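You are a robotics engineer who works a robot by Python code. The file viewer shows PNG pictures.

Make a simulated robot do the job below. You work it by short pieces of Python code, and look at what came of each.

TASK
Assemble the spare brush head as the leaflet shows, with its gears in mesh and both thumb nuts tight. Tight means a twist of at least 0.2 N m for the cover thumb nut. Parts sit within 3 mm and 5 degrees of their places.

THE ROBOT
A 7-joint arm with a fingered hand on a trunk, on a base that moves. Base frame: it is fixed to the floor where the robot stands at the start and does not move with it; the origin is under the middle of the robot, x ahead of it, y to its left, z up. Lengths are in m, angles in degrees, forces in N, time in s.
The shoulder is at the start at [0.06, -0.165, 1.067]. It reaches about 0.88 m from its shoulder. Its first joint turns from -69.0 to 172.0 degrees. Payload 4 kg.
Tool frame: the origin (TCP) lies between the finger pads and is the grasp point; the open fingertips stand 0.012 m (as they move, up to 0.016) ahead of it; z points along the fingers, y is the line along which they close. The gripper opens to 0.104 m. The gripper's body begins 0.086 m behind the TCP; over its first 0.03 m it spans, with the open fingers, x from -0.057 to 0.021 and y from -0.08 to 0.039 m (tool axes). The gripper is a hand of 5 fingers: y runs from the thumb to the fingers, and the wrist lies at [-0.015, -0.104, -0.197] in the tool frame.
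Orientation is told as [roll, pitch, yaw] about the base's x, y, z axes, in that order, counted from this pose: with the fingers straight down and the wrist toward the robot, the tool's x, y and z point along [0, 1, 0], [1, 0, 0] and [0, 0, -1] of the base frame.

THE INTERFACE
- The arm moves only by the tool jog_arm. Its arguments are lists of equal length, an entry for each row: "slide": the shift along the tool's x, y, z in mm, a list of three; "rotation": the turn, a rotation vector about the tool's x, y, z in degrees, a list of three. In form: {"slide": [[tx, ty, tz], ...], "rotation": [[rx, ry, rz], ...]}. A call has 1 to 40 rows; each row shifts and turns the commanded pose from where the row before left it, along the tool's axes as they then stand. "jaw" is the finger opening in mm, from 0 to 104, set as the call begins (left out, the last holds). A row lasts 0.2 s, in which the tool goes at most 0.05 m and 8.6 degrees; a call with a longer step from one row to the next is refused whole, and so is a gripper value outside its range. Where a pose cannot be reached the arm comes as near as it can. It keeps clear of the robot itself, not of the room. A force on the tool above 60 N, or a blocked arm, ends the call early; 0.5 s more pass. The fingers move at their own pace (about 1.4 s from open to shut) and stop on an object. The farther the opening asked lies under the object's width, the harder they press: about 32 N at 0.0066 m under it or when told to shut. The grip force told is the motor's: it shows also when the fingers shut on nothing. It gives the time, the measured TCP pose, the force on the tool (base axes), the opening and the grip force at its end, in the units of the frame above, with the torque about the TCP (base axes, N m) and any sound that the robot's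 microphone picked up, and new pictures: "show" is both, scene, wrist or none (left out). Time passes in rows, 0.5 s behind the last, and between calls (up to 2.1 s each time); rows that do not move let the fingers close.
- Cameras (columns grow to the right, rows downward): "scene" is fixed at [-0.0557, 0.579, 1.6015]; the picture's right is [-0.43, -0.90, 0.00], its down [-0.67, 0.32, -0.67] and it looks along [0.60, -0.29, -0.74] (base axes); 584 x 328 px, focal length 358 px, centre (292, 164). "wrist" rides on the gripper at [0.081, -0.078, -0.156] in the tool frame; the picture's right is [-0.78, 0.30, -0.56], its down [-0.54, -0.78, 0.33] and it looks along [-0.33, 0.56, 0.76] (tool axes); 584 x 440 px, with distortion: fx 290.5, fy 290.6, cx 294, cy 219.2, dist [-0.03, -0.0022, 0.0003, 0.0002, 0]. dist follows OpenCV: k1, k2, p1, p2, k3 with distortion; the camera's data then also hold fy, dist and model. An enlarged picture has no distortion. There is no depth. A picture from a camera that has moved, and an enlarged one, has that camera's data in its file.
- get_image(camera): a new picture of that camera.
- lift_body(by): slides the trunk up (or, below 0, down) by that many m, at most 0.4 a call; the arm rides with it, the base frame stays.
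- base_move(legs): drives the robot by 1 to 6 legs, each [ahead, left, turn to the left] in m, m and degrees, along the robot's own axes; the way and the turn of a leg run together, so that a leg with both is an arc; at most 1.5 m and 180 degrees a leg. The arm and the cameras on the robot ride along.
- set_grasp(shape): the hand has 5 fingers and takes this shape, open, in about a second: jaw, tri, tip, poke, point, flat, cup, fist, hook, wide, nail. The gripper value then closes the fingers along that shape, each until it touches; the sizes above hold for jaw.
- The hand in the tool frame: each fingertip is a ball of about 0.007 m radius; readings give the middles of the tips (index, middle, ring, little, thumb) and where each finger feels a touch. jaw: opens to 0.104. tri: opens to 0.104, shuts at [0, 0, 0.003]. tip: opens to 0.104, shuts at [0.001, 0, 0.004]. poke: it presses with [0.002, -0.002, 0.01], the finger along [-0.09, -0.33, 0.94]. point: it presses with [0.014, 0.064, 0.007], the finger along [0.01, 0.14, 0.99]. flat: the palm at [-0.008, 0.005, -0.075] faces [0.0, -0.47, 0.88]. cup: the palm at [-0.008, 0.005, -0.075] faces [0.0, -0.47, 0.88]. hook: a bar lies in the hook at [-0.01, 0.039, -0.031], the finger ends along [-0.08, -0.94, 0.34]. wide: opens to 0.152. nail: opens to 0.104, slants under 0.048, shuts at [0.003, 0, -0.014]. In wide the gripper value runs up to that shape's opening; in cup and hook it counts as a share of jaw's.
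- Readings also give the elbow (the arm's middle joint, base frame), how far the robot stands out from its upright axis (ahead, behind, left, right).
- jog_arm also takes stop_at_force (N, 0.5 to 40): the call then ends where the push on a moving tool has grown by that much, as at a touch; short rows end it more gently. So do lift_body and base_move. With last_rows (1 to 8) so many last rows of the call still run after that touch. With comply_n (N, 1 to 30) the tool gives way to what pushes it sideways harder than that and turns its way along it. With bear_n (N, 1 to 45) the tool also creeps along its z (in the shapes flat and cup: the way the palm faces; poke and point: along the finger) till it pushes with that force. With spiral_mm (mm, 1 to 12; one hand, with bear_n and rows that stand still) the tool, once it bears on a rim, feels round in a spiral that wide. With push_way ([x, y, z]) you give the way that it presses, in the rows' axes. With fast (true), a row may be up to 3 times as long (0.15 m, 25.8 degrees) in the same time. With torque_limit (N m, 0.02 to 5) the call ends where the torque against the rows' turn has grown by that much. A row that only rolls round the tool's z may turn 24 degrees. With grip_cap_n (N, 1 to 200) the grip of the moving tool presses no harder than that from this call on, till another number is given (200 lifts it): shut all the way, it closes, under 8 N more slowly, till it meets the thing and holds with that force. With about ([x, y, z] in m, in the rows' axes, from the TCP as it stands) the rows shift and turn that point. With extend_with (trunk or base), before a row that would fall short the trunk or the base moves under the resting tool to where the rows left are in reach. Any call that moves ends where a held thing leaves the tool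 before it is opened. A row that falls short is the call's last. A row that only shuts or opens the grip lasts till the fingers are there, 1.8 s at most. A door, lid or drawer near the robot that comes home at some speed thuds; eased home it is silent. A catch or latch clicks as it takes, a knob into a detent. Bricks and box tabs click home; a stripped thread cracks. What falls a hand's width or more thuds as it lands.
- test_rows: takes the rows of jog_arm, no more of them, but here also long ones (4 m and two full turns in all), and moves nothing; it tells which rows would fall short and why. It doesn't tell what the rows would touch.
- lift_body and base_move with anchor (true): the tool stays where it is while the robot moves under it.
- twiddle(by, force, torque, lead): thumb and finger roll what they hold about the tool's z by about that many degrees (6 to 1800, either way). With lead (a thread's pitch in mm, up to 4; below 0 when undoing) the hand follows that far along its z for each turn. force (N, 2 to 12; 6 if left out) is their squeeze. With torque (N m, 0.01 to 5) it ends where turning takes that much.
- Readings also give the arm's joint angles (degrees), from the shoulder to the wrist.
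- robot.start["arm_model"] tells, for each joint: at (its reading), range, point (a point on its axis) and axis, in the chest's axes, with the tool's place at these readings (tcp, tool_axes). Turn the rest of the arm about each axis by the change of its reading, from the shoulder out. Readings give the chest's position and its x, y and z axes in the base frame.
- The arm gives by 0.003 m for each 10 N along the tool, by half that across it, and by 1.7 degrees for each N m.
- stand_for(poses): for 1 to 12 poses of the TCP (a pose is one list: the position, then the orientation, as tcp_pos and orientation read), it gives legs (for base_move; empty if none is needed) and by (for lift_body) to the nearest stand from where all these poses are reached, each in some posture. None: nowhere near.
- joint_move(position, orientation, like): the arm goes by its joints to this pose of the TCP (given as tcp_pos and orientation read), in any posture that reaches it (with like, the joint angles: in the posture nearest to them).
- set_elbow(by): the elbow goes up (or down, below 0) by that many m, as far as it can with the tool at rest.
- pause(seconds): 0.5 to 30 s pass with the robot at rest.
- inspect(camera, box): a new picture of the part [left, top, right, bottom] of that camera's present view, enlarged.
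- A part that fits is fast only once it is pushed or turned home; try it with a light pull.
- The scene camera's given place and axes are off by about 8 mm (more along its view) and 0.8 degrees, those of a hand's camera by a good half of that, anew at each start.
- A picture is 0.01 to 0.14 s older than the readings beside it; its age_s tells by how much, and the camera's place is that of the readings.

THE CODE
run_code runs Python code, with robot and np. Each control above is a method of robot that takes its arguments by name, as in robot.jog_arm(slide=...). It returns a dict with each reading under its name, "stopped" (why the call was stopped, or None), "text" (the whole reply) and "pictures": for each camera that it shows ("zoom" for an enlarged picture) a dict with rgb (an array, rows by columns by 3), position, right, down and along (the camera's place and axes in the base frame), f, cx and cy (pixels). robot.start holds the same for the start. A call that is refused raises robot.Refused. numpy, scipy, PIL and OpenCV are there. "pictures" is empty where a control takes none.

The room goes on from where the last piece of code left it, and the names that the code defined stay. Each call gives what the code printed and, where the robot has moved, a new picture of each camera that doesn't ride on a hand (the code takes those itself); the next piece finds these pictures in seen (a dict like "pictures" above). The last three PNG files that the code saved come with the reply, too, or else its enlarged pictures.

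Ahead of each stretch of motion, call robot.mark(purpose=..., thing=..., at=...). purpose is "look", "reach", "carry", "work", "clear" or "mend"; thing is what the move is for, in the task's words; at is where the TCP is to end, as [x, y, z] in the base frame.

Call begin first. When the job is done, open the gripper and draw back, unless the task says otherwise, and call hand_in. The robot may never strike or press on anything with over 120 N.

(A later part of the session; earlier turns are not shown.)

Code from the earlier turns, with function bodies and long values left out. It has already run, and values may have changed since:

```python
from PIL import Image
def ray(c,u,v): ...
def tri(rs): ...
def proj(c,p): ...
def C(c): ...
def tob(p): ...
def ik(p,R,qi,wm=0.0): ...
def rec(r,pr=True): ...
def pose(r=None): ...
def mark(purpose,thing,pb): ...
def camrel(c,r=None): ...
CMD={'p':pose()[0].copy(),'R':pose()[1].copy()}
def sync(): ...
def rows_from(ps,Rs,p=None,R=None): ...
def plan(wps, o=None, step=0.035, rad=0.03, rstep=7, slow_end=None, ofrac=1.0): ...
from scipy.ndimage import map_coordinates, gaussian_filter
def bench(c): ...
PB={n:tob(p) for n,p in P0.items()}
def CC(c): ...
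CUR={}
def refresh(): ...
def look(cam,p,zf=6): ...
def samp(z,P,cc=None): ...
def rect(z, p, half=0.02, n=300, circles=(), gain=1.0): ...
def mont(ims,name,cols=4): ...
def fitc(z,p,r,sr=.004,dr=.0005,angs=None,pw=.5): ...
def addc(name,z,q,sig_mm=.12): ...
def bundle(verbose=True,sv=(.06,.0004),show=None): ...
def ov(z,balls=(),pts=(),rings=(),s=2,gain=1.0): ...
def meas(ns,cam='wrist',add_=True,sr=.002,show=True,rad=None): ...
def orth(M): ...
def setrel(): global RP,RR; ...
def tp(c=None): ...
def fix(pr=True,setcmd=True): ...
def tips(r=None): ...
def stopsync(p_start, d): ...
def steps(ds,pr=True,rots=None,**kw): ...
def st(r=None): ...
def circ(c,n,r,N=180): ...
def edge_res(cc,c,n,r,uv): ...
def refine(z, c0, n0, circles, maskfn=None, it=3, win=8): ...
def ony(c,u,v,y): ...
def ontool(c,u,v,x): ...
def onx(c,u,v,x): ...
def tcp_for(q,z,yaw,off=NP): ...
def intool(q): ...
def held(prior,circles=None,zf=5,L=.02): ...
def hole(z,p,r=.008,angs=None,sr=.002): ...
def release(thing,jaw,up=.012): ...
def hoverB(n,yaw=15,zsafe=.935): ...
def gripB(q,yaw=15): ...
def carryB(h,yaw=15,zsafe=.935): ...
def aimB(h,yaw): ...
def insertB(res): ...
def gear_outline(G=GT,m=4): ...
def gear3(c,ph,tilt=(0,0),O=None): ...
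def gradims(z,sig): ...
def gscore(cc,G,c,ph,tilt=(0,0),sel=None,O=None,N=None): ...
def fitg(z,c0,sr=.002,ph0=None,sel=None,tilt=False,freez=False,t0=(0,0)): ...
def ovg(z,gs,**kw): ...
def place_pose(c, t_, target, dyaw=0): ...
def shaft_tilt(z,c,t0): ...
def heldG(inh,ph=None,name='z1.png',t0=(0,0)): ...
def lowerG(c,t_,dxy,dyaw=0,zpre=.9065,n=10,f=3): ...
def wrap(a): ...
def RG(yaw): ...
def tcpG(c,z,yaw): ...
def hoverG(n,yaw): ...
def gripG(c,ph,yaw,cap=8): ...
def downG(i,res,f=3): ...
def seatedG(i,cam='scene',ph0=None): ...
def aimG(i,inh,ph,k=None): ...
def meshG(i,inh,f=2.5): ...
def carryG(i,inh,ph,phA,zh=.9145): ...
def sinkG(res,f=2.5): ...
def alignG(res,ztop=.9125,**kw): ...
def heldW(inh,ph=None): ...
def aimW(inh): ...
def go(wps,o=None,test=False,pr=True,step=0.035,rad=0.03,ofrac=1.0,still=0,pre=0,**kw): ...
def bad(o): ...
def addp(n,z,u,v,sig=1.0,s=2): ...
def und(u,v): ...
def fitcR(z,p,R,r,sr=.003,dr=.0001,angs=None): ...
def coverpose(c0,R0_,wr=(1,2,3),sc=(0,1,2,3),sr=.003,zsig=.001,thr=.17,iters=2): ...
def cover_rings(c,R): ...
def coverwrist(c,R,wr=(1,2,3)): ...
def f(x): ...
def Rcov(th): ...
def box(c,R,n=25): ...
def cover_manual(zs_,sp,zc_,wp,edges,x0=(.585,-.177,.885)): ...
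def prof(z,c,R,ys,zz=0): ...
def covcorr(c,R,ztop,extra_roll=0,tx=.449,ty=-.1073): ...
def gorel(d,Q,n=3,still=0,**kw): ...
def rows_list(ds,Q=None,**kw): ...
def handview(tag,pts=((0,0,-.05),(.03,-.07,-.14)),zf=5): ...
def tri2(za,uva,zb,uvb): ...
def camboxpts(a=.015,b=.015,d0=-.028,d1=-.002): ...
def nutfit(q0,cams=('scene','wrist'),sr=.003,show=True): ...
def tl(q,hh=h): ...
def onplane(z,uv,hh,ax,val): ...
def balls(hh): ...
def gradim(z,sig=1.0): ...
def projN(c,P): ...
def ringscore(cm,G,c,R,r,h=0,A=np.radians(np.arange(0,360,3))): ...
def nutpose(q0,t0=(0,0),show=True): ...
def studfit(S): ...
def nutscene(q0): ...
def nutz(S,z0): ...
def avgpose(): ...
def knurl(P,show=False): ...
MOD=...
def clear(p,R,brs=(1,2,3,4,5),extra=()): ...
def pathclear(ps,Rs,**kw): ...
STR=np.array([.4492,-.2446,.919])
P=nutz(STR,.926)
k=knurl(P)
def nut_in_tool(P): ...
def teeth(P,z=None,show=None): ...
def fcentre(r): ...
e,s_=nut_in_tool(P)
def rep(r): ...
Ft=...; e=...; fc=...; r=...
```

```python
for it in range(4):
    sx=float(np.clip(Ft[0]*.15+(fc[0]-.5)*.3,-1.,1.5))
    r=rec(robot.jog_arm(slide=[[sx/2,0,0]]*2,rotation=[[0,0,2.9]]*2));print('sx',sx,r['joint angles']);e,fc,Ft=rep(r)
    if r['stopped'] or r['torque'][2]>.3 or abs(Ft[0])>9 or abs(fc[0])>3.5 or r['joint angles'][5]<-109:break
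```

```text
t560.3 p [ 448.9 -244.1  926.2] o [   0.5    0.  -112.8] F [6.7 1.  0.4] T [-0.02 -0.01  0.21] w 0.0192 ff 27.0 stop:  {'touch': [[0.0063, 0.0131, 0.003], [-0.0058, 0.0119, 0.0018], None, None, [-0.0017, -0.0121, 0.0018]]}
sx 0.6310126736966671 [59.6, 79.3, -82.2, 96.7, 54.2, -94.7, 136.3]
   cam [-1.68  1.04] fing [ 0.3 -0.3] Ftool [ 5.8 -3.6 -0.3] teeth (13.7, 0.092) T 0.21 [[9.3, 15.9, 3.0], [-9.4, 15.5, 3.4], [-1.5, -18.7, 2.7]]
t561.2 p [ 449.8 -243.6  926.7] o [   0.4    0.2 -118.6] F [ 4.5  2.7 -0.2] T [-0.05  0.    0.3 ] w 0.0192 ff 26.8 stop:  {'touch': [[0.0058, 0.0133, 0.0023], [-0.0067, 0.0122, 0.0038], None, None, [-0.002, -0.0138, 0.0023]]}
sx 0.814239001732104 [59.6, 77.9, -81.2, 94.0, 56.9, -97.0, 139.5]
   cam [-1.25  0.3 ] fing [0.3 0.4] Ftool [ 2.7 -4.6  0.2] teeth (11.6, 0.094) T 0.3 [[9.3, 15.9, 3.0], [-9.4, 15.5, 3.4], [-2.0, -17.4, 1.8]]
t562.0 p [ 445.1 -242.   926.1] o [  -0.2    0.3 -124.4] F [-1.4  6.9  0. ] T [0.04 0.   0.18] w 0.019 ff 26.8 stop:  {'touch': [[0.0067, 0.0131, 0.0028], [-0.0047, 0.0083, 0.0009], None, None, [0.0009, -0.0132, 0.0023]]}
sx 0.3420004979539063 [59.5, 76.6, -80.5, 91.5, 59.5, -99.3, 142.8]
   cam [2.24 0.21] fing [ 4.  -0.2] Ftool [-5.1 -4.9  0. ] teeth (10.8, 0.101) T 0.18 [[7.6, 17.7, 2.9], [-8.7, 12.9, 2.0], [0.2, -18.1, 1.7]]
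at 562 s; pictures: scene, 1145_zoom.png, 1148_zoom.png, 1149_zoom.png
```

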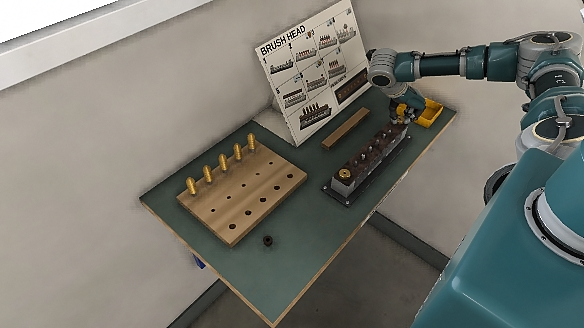

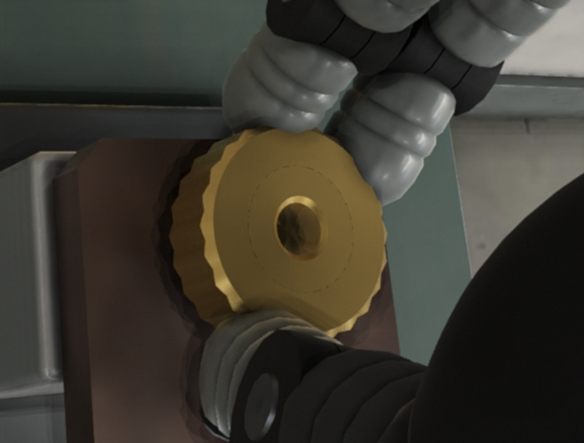

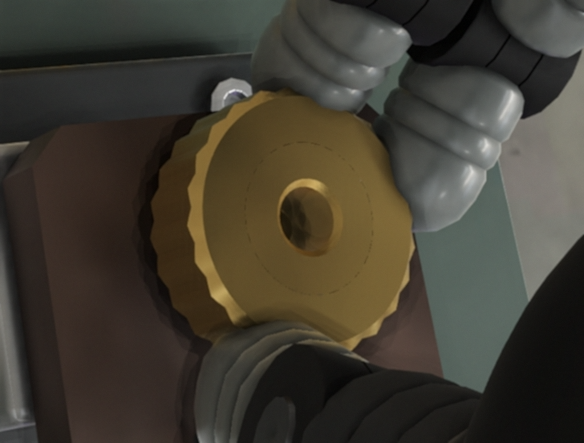

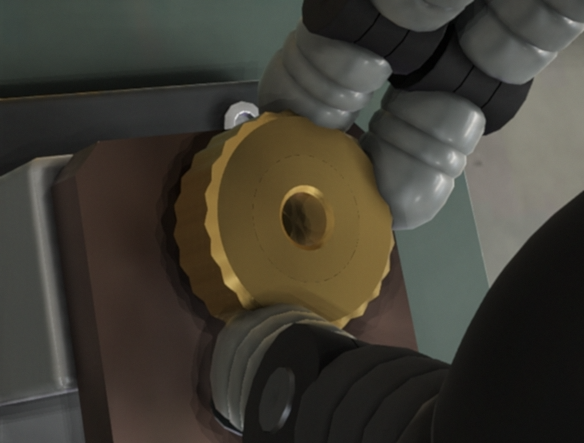

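```python
zb5=look('scene',PB['br4']+[0,0,-.035],6);ov(zb5,gain=1.2).save('a.png')
lf=lambda y,z:np.array([.6416+.588*(z-.852),y,z])
zl=look('scene',lf(-.21,1.0),6);ov(zl,gain=1.0).save('b.png')
zl2=look('scene',lf(-.12,.91),6);ov(zl2,gain=1.0).save('c.png')
```

```text
at 562 s; pictures: a.png, b.png, c.png
```

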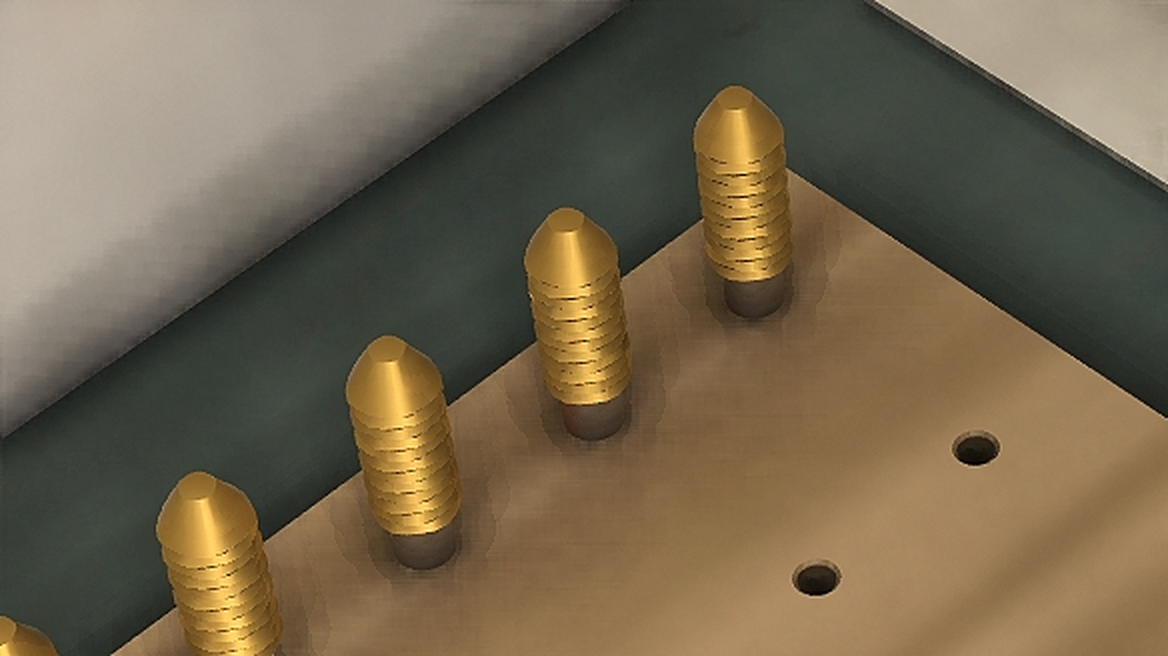

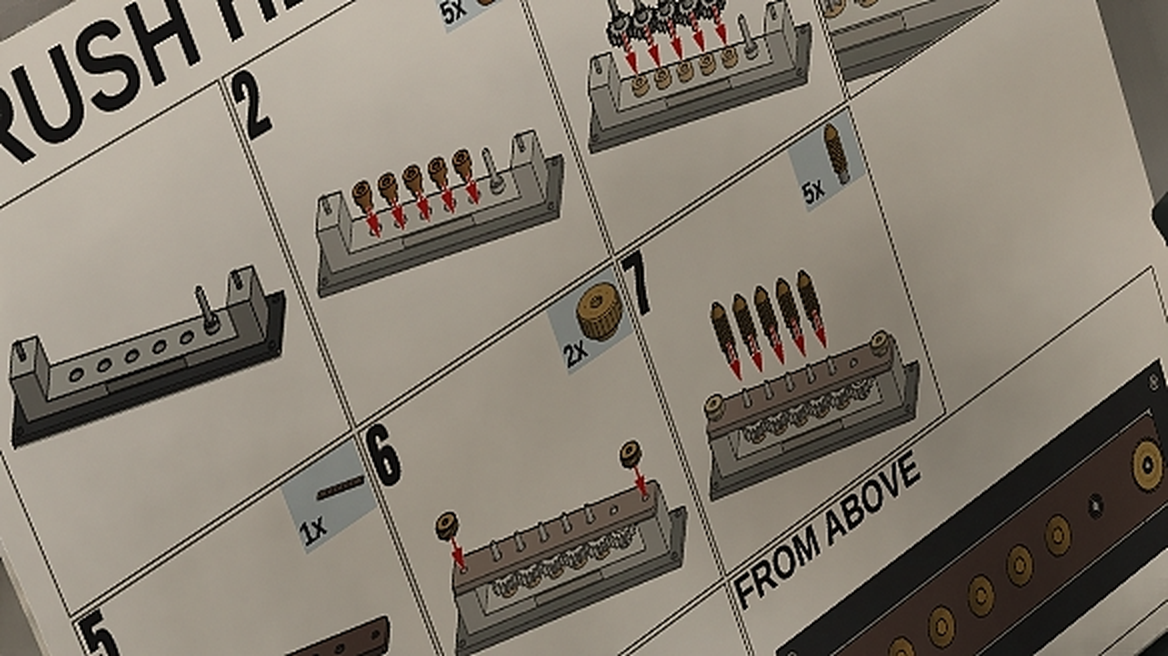

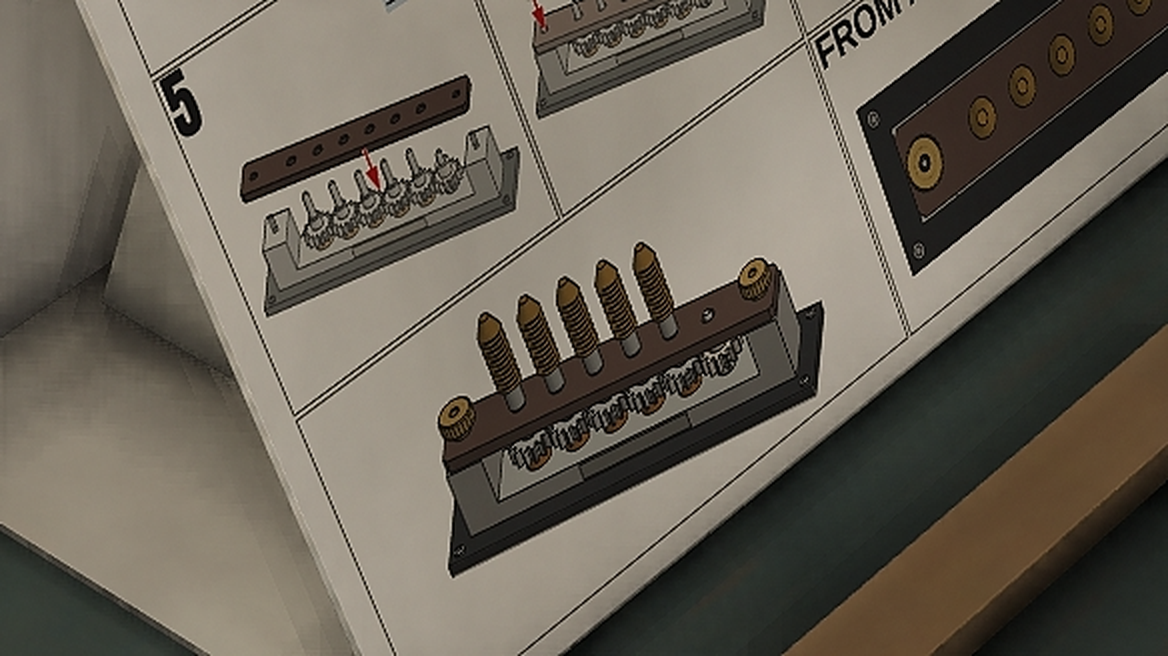

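```python
BR={}
for i in range(1,6):
    b=PB['br%d'%i].copy();z=look('scene',b-[0,0,.035],6);cm=CC(z);v=cm['position']-b;a0=np.degrees(np.arctan2(v[1],v[0]))
    q,r_,s_=fitc(z,np.r_[b[:2],.8714],.007,sr=.002,dr=.0005,angs=np.arange(a0-80,a0+80,4))
    t,rt,st_=fitc(z,b,.0039,sr=.002,dr=.0002);o_,d_=ray(cm,*proj(cm,t));tt=((q[:2]-o_[:2])@d_[:2])/(d_[:2]@d_[:2]);T=o_+d_*tt
    BR[i]=(q,T);print(i,np.round(q*1000,2),round(r_*1000,2),round(s_,2),'top',np.round(T*1000,2),round(st_,2))
q,T=BR[3];c_=proj(CC(CUR['scene']),q+[0,0,.035]);zz=bench(robot.inspect(camera='scene',box=[float(c_[0]-24),float(c_[1]-14),float(c_[0]+24),float(c_[1]+14)])['pictures']['zoom'])
ov(zz,rings=[(q,.007),(q+[0,0,.015],.0098),(T-[0,0,.015],.0098),(T,.0039)],gain=1.2).save('a.png')
```

```text
1 [713.77 300.92 871.4 ] 7.4 0.1 top [714.22 301.87 937.46] 0.23
2 [713.74 249.66 871.4 ] 6.76 0.1 top [714.07 250.23 937.75] 0.23
3 [713.78 197.49 871.4 ] 6.8 0.12 top [714.27 198.22 937.53] 0.22
4 [713.13 145.88 871.4 ] 7.12 0.09 top [713.76 146.71 938.09] 0.21
5 [712.18  94.73 871.4 ] 6.69 0.08 top [713.11  95.81 939.07] 0.17
at 562 s; pictures: a.png
```

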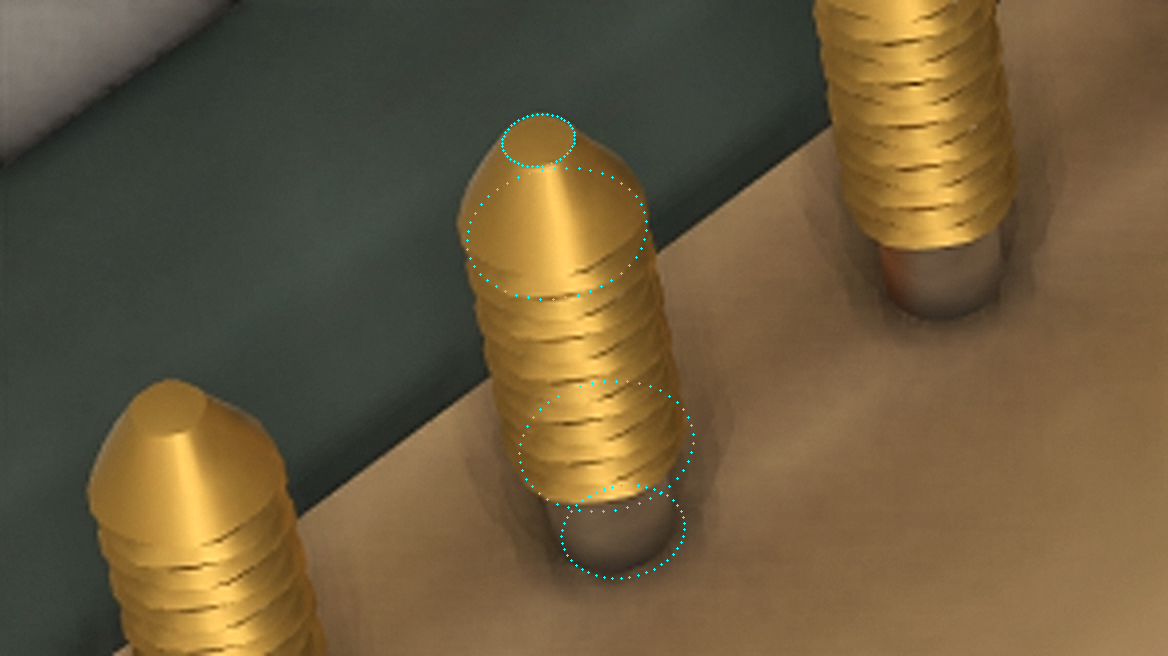

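```python
MOD.update({'it':((9,24,4),7),'in':((9,25,9),4.5),'iDIP':((9,30,-9),10),'iPIP':((9,37,-33),11),'mPIP':((-9,41,-33),11),'mDIP':((-9,31,-9),10),'mt':((-9,24,4),7),'mn':((-9,25,9),4.5)})
MP=np.array([v[0] for v in MOD.values()],float);MR=np.array([v[1] for v in MOD.values()],float);MN=list(MOD)
mark('clear','thumb nut',np.array([.45,-.243,.955]))
CMD['p']=np.array([.4492,-.2446,.9255]);CMD['R']=pose()[1]
r=rec(robot.jog_arm(slide=[[0,0,0]]*3+[[0,0,-4],[0,0,-9],[0,0,-10]],rotation=[[0,0,0]]*6,jaw=40))
CMD['p'],CMD['R']=avgpose();print('teeth',teeth(P));nutz(STR,.9258)
W=[[.465,-.22,.975],[.585,.06,.985],[.7105,.0973,.985],[.7105,.0973,.963]]
ps,Rs=plan(W,[0,0,0],.04,.03,ofrac=.85);print(len(ps),pathclear(ps,Rs))
assert min(v[0] for v in pathclear(ps,Rs).values())>6
mark('reach','brush',np.array([.7105,.0973,.910]))
r=go(W,o=[0,0,0],step=.04,rad=.03,ofrac=.85,jaw=33);print(r['joint angles'],r['fingertips'])
fix(setcmd=False)
b=PB['br5'];ov(look('wrist',b-[0,0,.02],2.5),gain=1.2).save('a.png');ov(look('scene',b,6),gain=1.2).save('b.png')
```

```text
t565.0 p [ 448.  -245.2  948.9] o [   0.1    0.1 -124.9] F [-0.6 -0.3 -0.1] T [-0.01  0.    0.03] w 0.0408 ff 0.1 stop:  {}
teeth (11.4, 0.096)
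nut top on stud axis [ 449.28 -244.57  925.74] 0.27
30 {'wall': (67.0, 'mPIP', 28), 'tray': (78.0, 'tn', 29), 'leaf': (52.6, 'lMCP', 29), 'brush': (20.1, 'mt', 29)}
t571.4 p [714.2  95.1 963.4] o [-0.1  0.1 -0.2] F [-0.4  0.3 -1.1] T [-0.01  0.    0.01] w 0.0316 ff 0.0 stop:  {}
[72.2, 44.8, -83.7, 85.1, 49.5, -56.7, 51.4] [[0.0089, 0.0242, 0.0039], [-0.0086, 0.0224, 0.0036], [-0.0246, -0.007, -0.0557], [-0.0367, -0.0084, -0.0626], [-0.0007, -0.0233, 0.0033]]
true [714.32  96.71 963.88] [-0.08  0.05 -0.26] -cmd [ 3.82 -0.59  0.88]
at 571 s; pictures: scene, a.png, b.png
```

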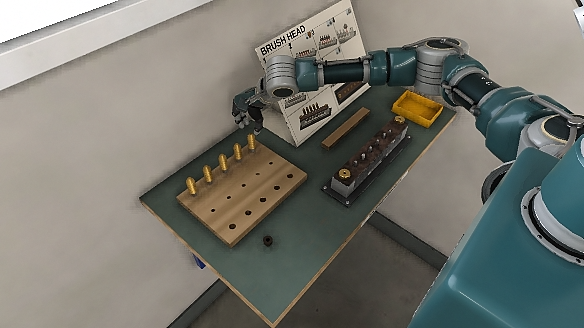

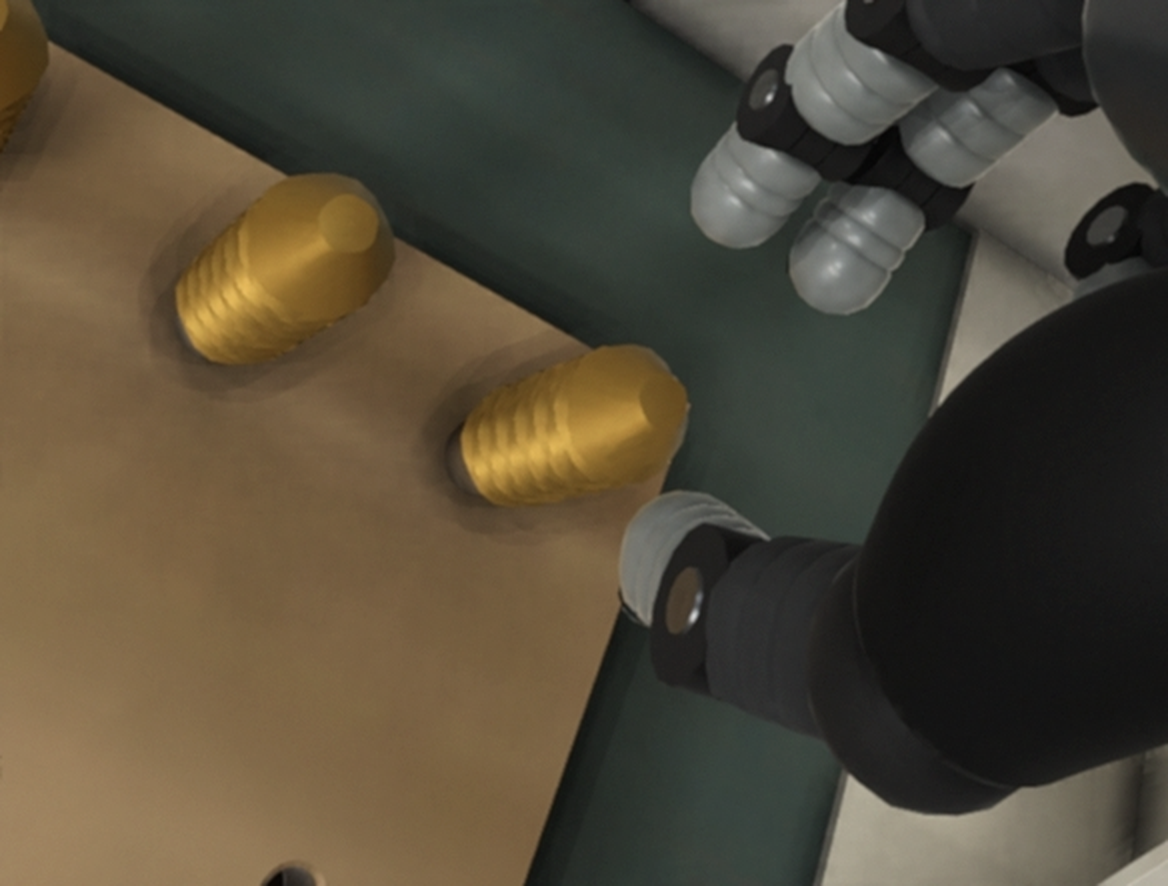

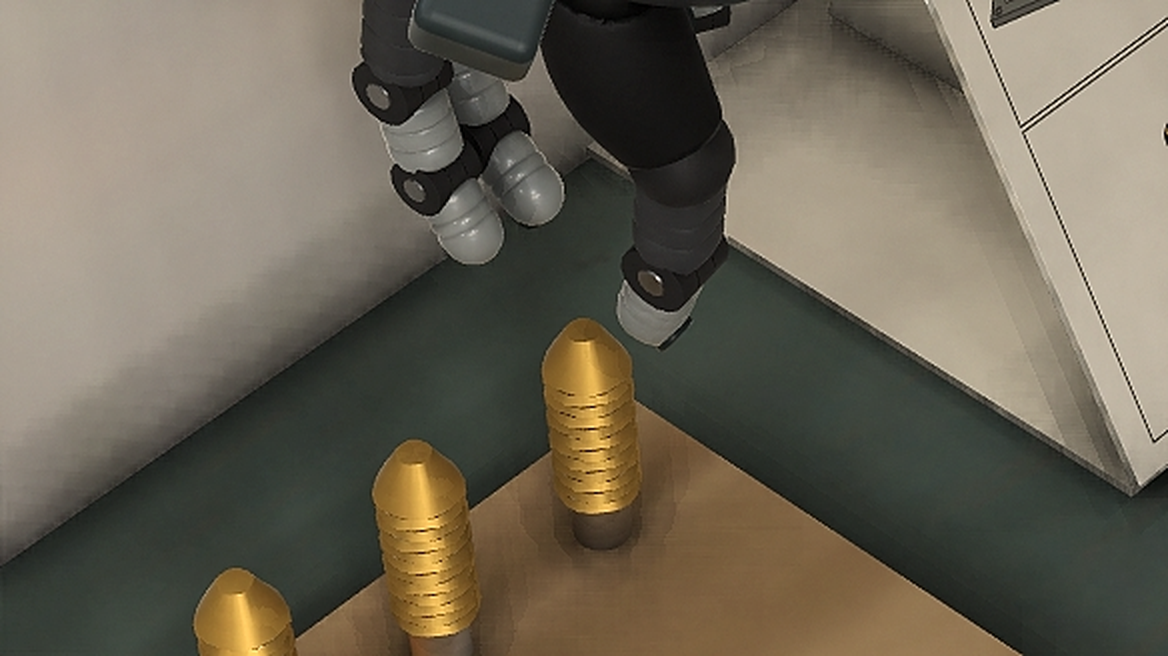

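```python
for i in(5,4):
    rs=[]
    for cam in('scene','wrist'):
        z=look(cam,PB['br%d'%i],6);q,r_,s_=fitc(z,PB['br%d'%i],.0039,sr=.003,dr=.0002);c=CC(z);rs.append(ray(c,*proj(c,q)));print(i,cam,np.round(q*1000,2),round(r_*1000,2),round(s_,2))
    print(tri(rs))
def sil(cm,c,R,prof):
    # side outline of a body of revolution; c = top centre, prof = [(depth below top, r)]
    out=[]
    for dz,rr in prof:
        q=c-R[:,2]*dz;v=cm['position']-q;v-=R[:,2]*(v@R[:,2]);L=np.linalg.norm(v);v/=L;n=np.cross(R[:,2],v);a=np.arccos(rr/L)
        out.append([q+rr*(v*np.cos(a)+s*n*np.sin(a)) for s in(-1,1)])
    return np.array(out)
b=np.array([.7113,.0972,.9414]);I3=np.eye(3)
for cam,nm,zf in(('wrist','a',5),('scene','b',10)):
    z=look(cam,b-[0,0,.03],zf);cm=CC(z)
    Pp=np.r_[sil(cm,b,I3,[(d,.010) for d in np.arange(.014,.056,.004)]+[(d,.007) for d in(.06,.065,.07)]).reshape(-1,3),circ(b,I3[2],.0039,16),circ(b-[0,0,.055],I3[2],.010,36),circ(b-[0,0,.07],I3[2],.007,24),circ(b-[0,0,.014],I3[2],.010,36)]
    ov(z,pts=Pp,gain=1.2).save(nm+'.png')
```

```text
5 scene [711.17  97.42 941.44] 3.87 0.18
5 wrist [714.07  96.37 941.44] 3.8 0.21
(array([0.7167, 0.093 , 0.9347]), [np.float64(0.2), np.float64(0.2)])
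4 scene [711.11 148.88 941.44] 3.9 0.19
4 wrist [714.07 146.69 941.44] 3.83 0.2
(array([0.7162, 0.1454, 0.9355]), [np.float64(0.3), np.float64(0.3)])
at 571 s; pictures: a.png, b.png
```

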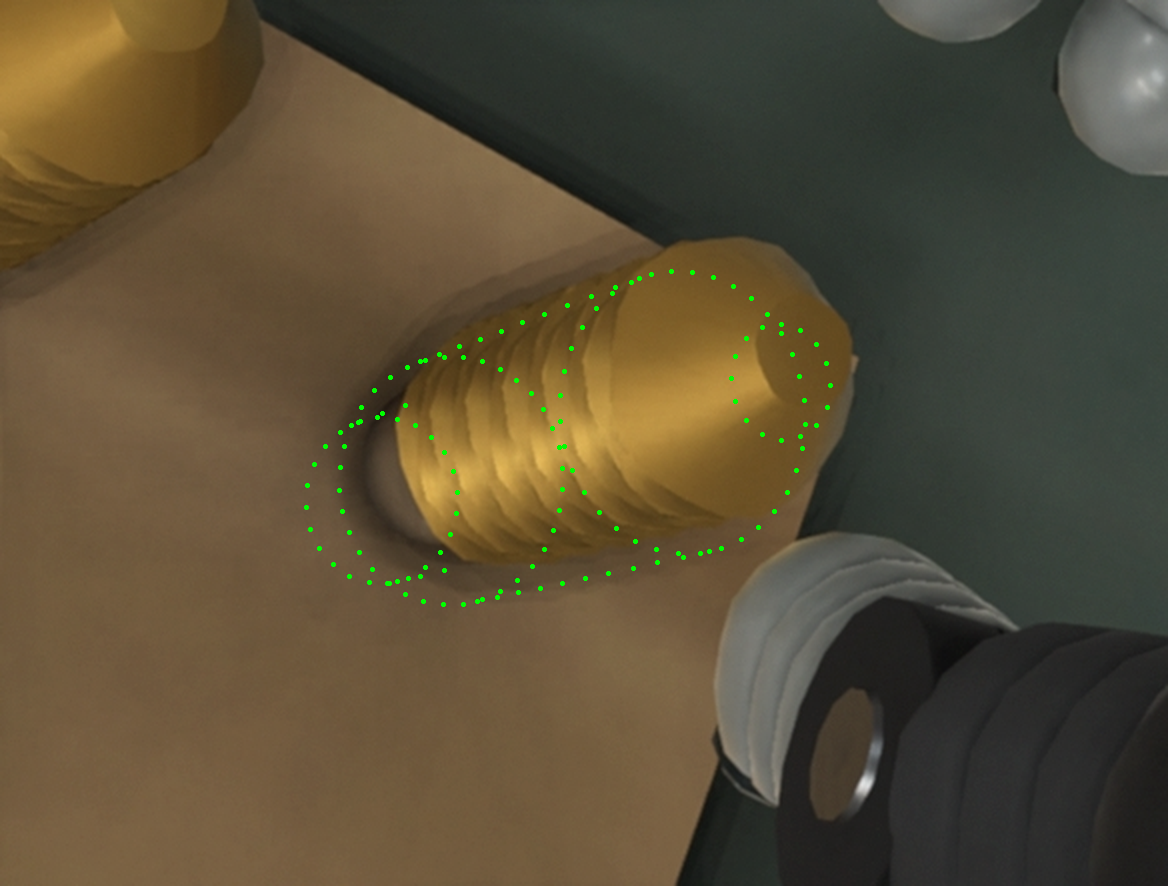

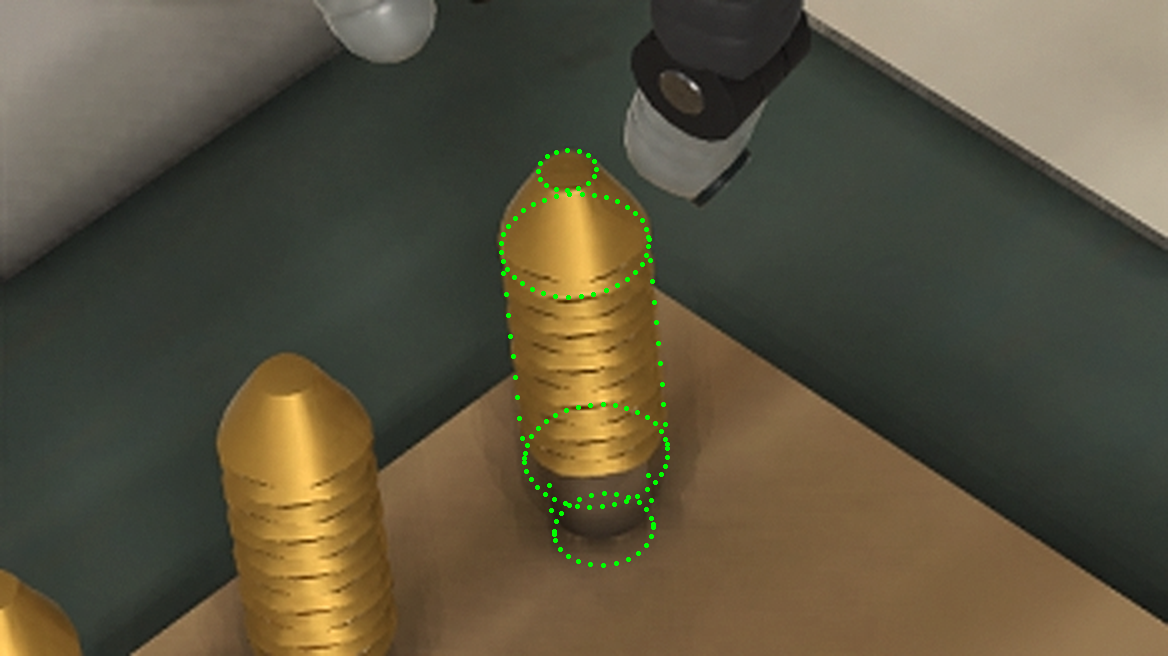

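```python
for i,y in zip(range(1,6),(.3014,.2495,.1976,.1457,.0938)):PB['br%d'%i]=np.array([.7154,y,.9362])
b=PB['br5']
for cam,nm,zf in(('wrist','a',5),('scene','b',12)):
    z=look(cam,b-[0,0,.03],zf);cm=CC(z);q,r_,s_=fitc(z,b,.0039,sr=.003,dr=.0002);print(cam,q*1000)
    Pp=np.r_[sil(cm,q,I3,[(d,.0098) for d in np.arange(.012,.048,.004)]+[(d,.007) for d in(.055,.06,.065)]).reshape(-1,3),circ(q,I3[2],.0039,16),circ(q-[0,0,.047],I3[2],.0095,36),circ(q-[0,0,.0648],I3[2],.007,24),circ(q-[0,0,.012],I3[2],.0102,36)]
    ov(z,pts=Pp,gain=1.2).save(nm+'.png')
```

```text
wrist [716.1841  93.9253 936.2   ]
scene [715.3357  93.8146 936.2   ]
at 571 s; pictures: a.png, b.png
```

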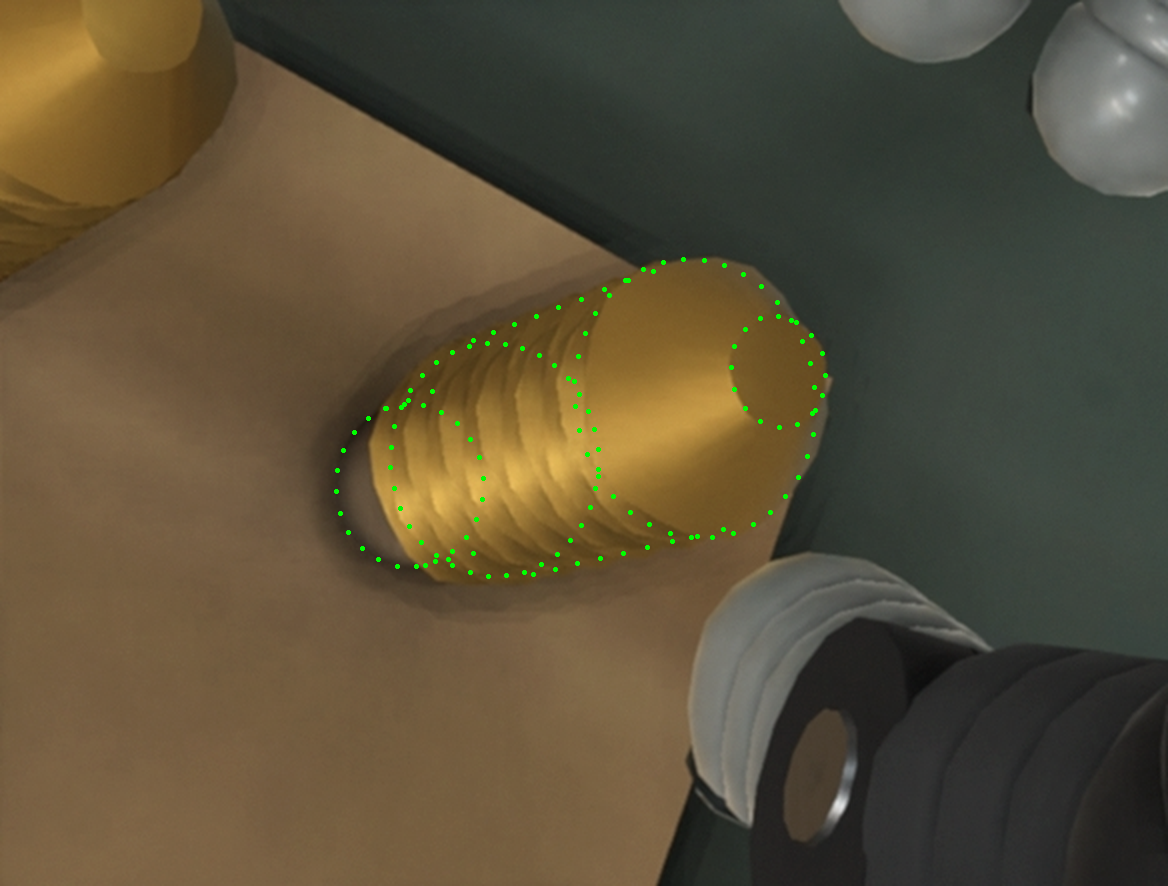

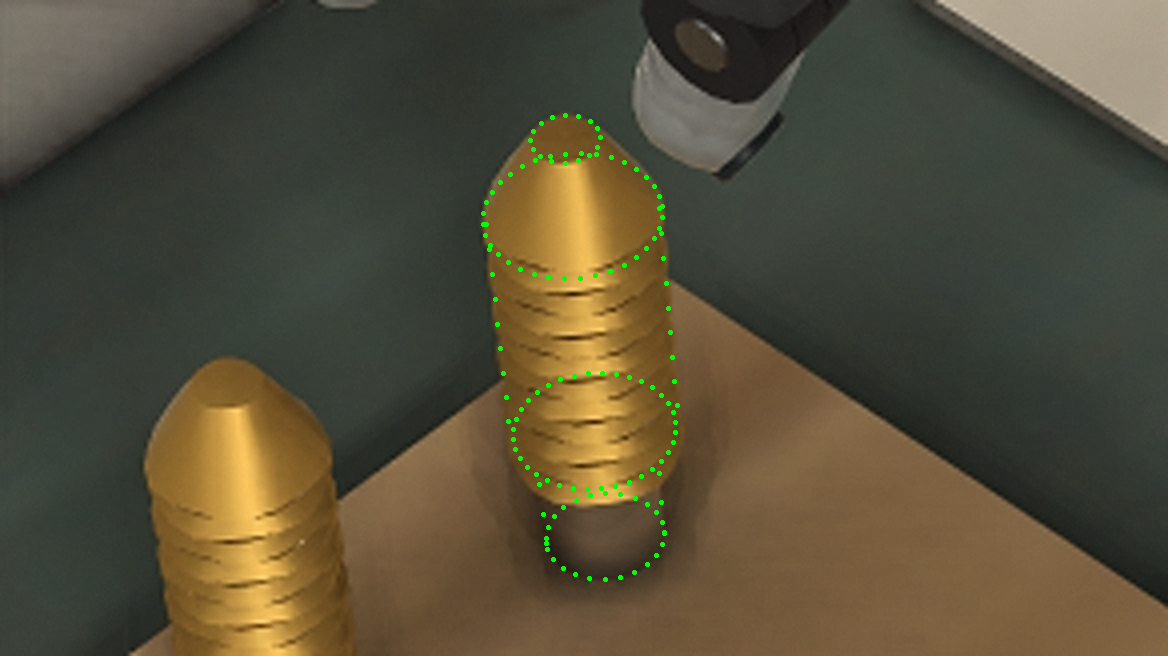

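```python
def btop(q0,cam='wrist',sr=.003):
    z=look(cam,q0,6);q,r_,s_=fitc(z,q0,.0039,sr=sr,dr=.0001);return q,s_
def brush_in_tool(b):
    pA,RA=avgpose();q,s_=btop(b+[0,0,tp()[0][2]-pA[2]]);return intool(q),s_,pA
def brush_down(b,zg=.9085):
    e,s_,pA=brush_in_tool(b);print('hover',e,round(s_,2));CMD['p'],CMD['R']=avgpose();assert s_>.12
    d=CMD['R']@[(e[0]+.5)/1000,(e[1]-1)/1000,0];tgt=np.r_[CMD['p'][:2]+d[:2],zg]
    r=go([np.r_[tgt[:2],CMD['p'][2]-.015],tgt],step=.016,rad=.008)
    e,s_,pA=brush_in_tool(b);print('down',e,round(s_,2),np.round(pA*1000,1));return e
e=brush_down(PB['br5'])
ov(look('wrist',b-[0,0,.03],3.5),gain=1.2).save('a.png');ov(look('scene',b-[0,0,.02],6),gain=1.2).save('b.png')
```

```text
hover [-2.62  1.8  27.44] 0.21
t572.8 p [713.1  94.2 906.9] o [-0.1  0.  -0.2] F [-0.5  0.1  0.3] T [-0.01  0.   -0.02] w 0.0316 ff 0.0 stop:  {}
down [  0.23   1.17 -28.71] 0.35 [713.4  94.8 907.5]
at 573 s; pictures: scene, a.png, b.png
```

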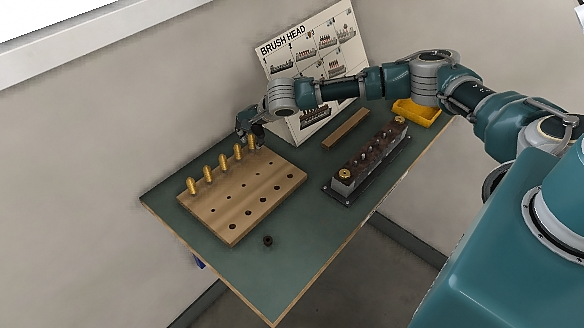

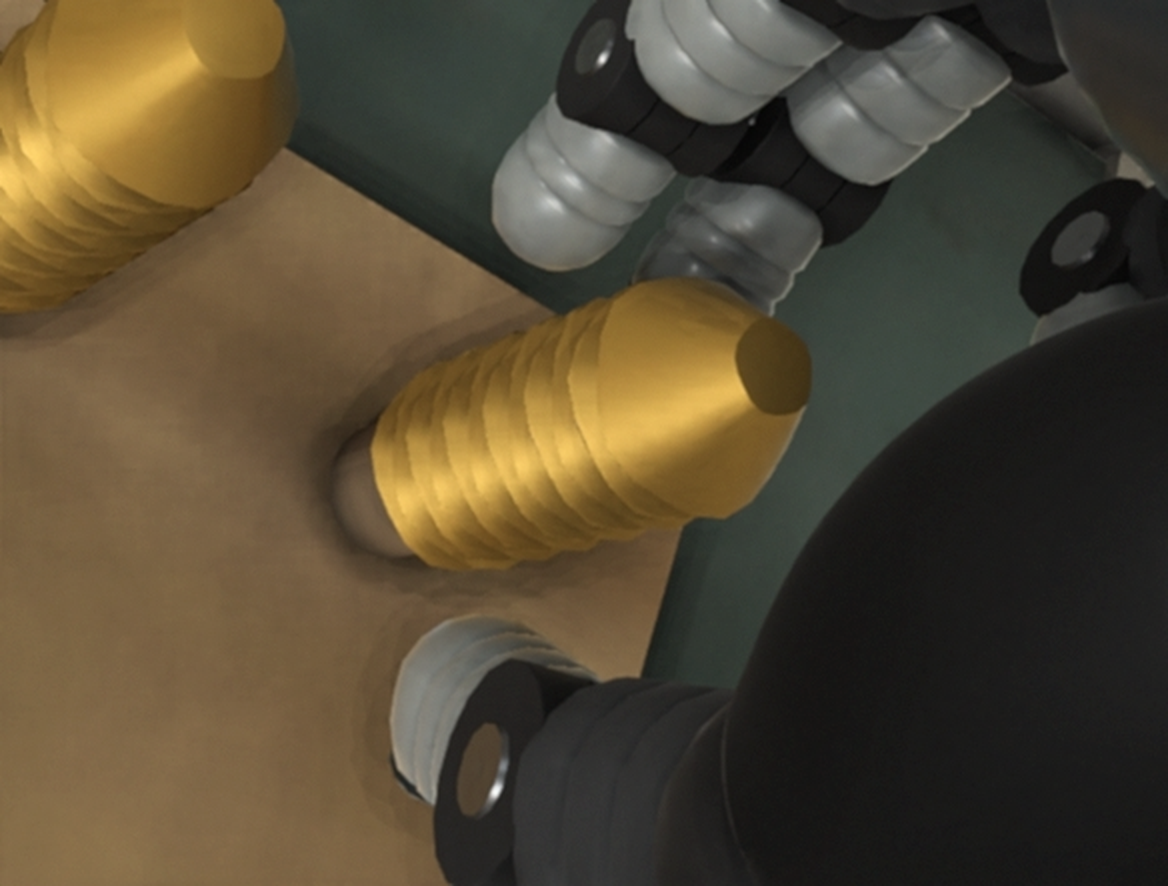

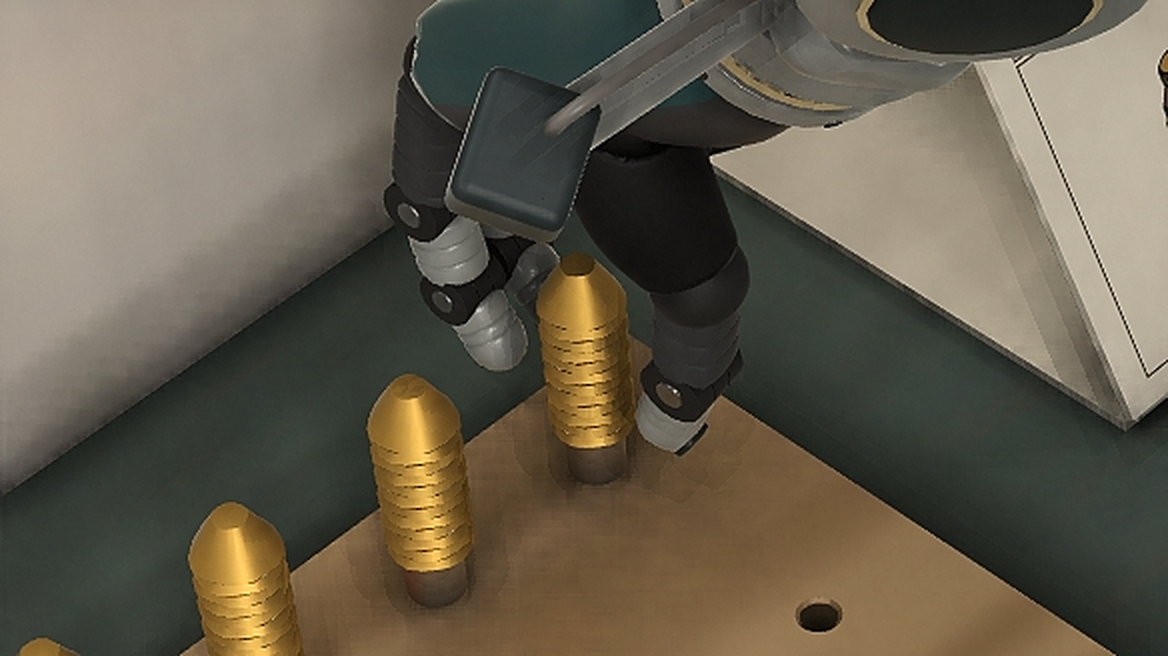

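```python
def arcfit(z,q,r,half=75,sr=.003,dr=.0001):
    cm=CC(z);v=cm['position']-q;a0=np.degrees(np.arctan2(v[1],v[0]));return fitc(z,q,r,sr=sr,dr=dr,angs=np.arange(a0-half,a0+half+1,3))
def bmeas(top,cams=('wrist','scene'),show=True,sr=.003,pr=True):
    out={};ims=[]
    for cam in cams:
        zt=look(cam,top,6);t,_,s1=fitc(zt,top,.0039,sr=sr,dr=.0001)
        z=look(cam,top-[0,0,.055],6);g,_,s2=arcfit(z,t-[0,0,.0495],.0098,sr=.003);f,_,s3=arcfit(z,g-[0,0,.0153],.007,half=65,sr=.0015)
        out[cam]=(t,g,f,s1,s2,s3)
        if pr:print(cam,'top',np.round(t*1000,2),round(s1,2),'gold-top',np.round((g-t)[:2]*1000,2),round(s2,2),'ferr-top',np.round((f-t)[:2]*1000,2),round(s3,2))
        if show:
            zz=look(cam,top-[0,0,.04],4 if cam=='wrist' else 8);ov(zz,rings=[(t,.0039),(g,.0098),(f,.007)],gain=1.2).save('a.png' if cam=='wrist' else 'b.png')
    return out
print('before');m0=bmeas(b,show=False)
r=rec(robot.jog_arm(slide=[[0,0,0]],rotation=[[0,0,0]],jaw=0,grip_cap_n=7));print(r['fingertips'])
fix(setcmd=False);m1=bmeas(b)
```

```text
before
wrist top [715.36  95.33 936.2 ] 0.34 gold-top [-0.07  0.11] 0.27 ferr-top [ 0.3  -0.38] 0.26
scene top [715.22  93.81 936.2 ] 0.27 gold-top [0.03 0.17] 0.27 ferr-top [-0.12  0.23] 0.18
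t574.2 p [713.4  94.  907.3] o [ 0.   0.2 -0.3] F [1.1 0.4 0.8] T [ 0.02 -0.04 -0.02] w 0.009 ff 4.6 stop:  {'mean force': [0.15, 0.18, 0.05], 'touch': [[0.0062, 0.0066, 0.0044], [-0.0059, 0.0074, 0.0038], None, None, [0.0003, -0.01, 0.0031]]}
[[0.009, 0.0117, 0.0044], [-0.009, 0.012, 0.004], [-0.0243, -0.0069, -0.0554], [-0.0372, -0.0083, -0.0619], [-0.0003, -0.0152, 0.0029]]
true [714.22  95.17 908.51] [-0.05 -0.01 -0.26] -cmd [-0.85  1.37  0.01]
wrist top [711.87  93.9  936.2 ] 0.34 gold-top [2.15 0.44] 0.25 ferr-top [3.28 0.16] 0.26
scene top [711.38  93.27 936.2 ] 0.28 gold-top [2.5  0.48] 0.25 ferr-top [3.33 0.41] 0.16
at 574 s; pictures: scene, a.png, b.png
```

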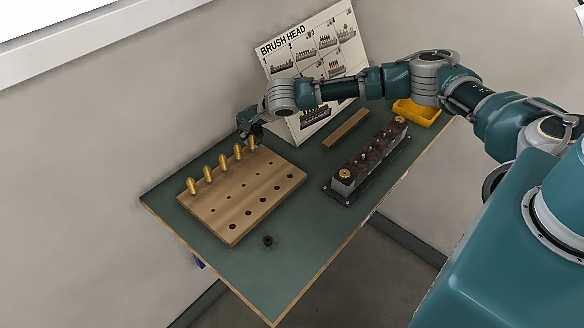

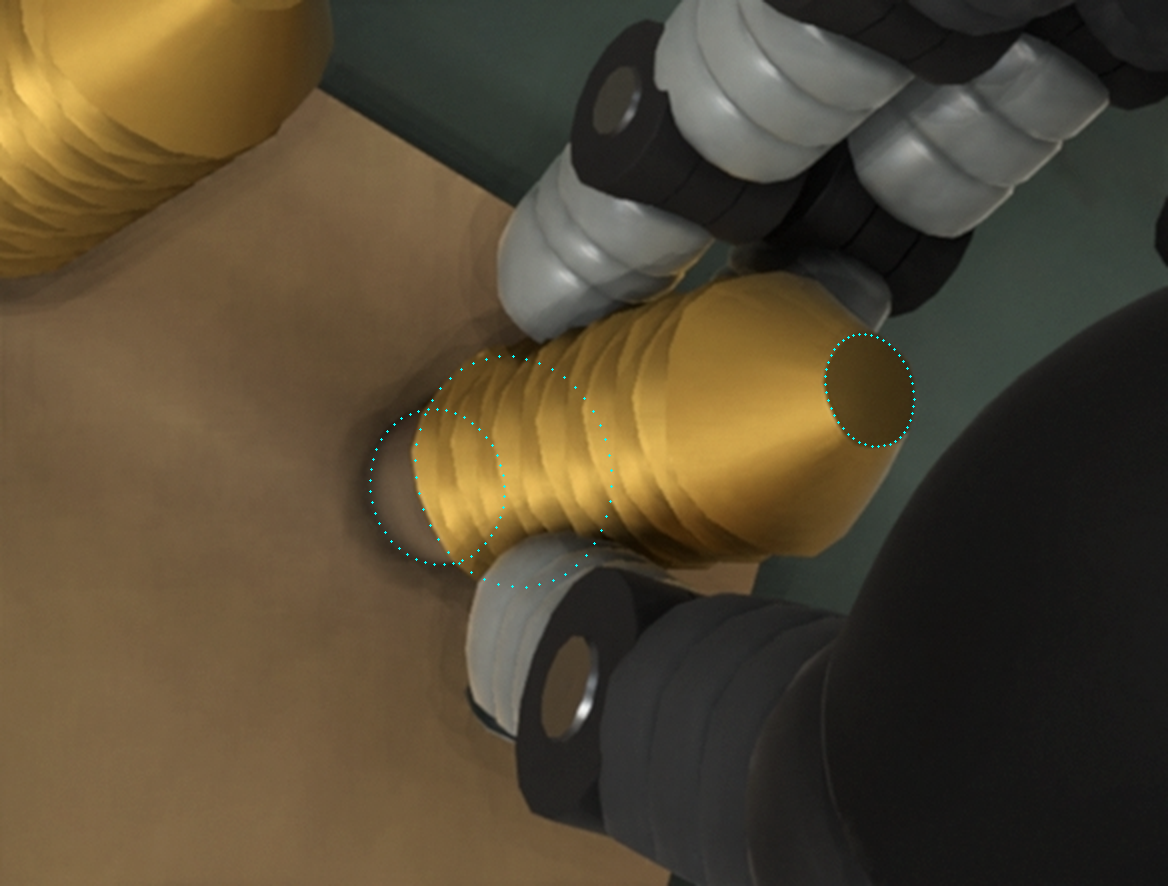

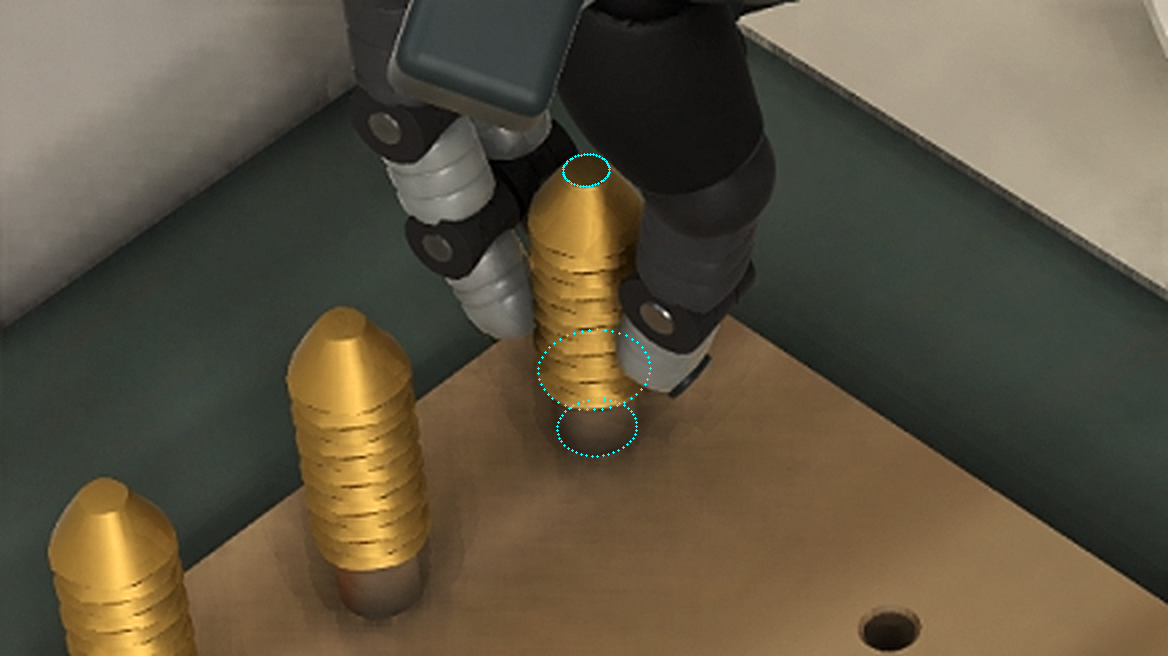

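```python
SH={i:np.array([.449,y,.9272]) for i,y in zip(range(1,6),(-.0203,-.0552,-.0901,-.125,-.1599))}
mark('carry','brush',SH[1]+[0,0,.021])
pA,RA=avgpose();CMD['p'],CMD['R']=pA,RA;topT=RA.T@(np.r_[m1['scene'][0][:2],.9362]-pA);print(topT)
r=rows_list([[0,0,.003],[0,0,.006],[0,0,.008],[0,0,.008]],grip_cap_n=9);print(r['fingertips'])
pA,RA=avgpose();m=bmeas(pA+RA@topT)
```

```text
[-0.0013 -0.0025 -0.0283]
t575.4 p [712.5  94.6 931.9] o [ 0.   0.2 -0.3] F [ 0.2  0.9 -0.8] T [-0.03  0.01  0.01] w 0.0091 ff 6.4 stop:  {'touch': [[0.0067, 0.0069, 0.0048], [-0.0045, 0.0064, 0.0036], None, None, [-0.0003, -0.0104, 0.0027]]}
[[0.0096, 0.0111, 0.0043], [-0.0091, 0.01, 0.0047], [-0.0246, -0.0058, -0.0643], [-0.0362, -0.0059, -0.0696], [-0.0006, -0.0149, 0.0027]]
wrist top [712.97  94.94 960.34] 0.34 gold-top [ 1.14 -0.26] 0.23 ferr-top [ 1.43 -0.6 ] 0.26
scene top [713.46  93.84 960.34] 0.28 gold-top [ 0.95 -0.62] 0.28 ferr-top [ 1.08 -0.58] 0.16
at 575 s; pictures: scene, a.png, b.png
```

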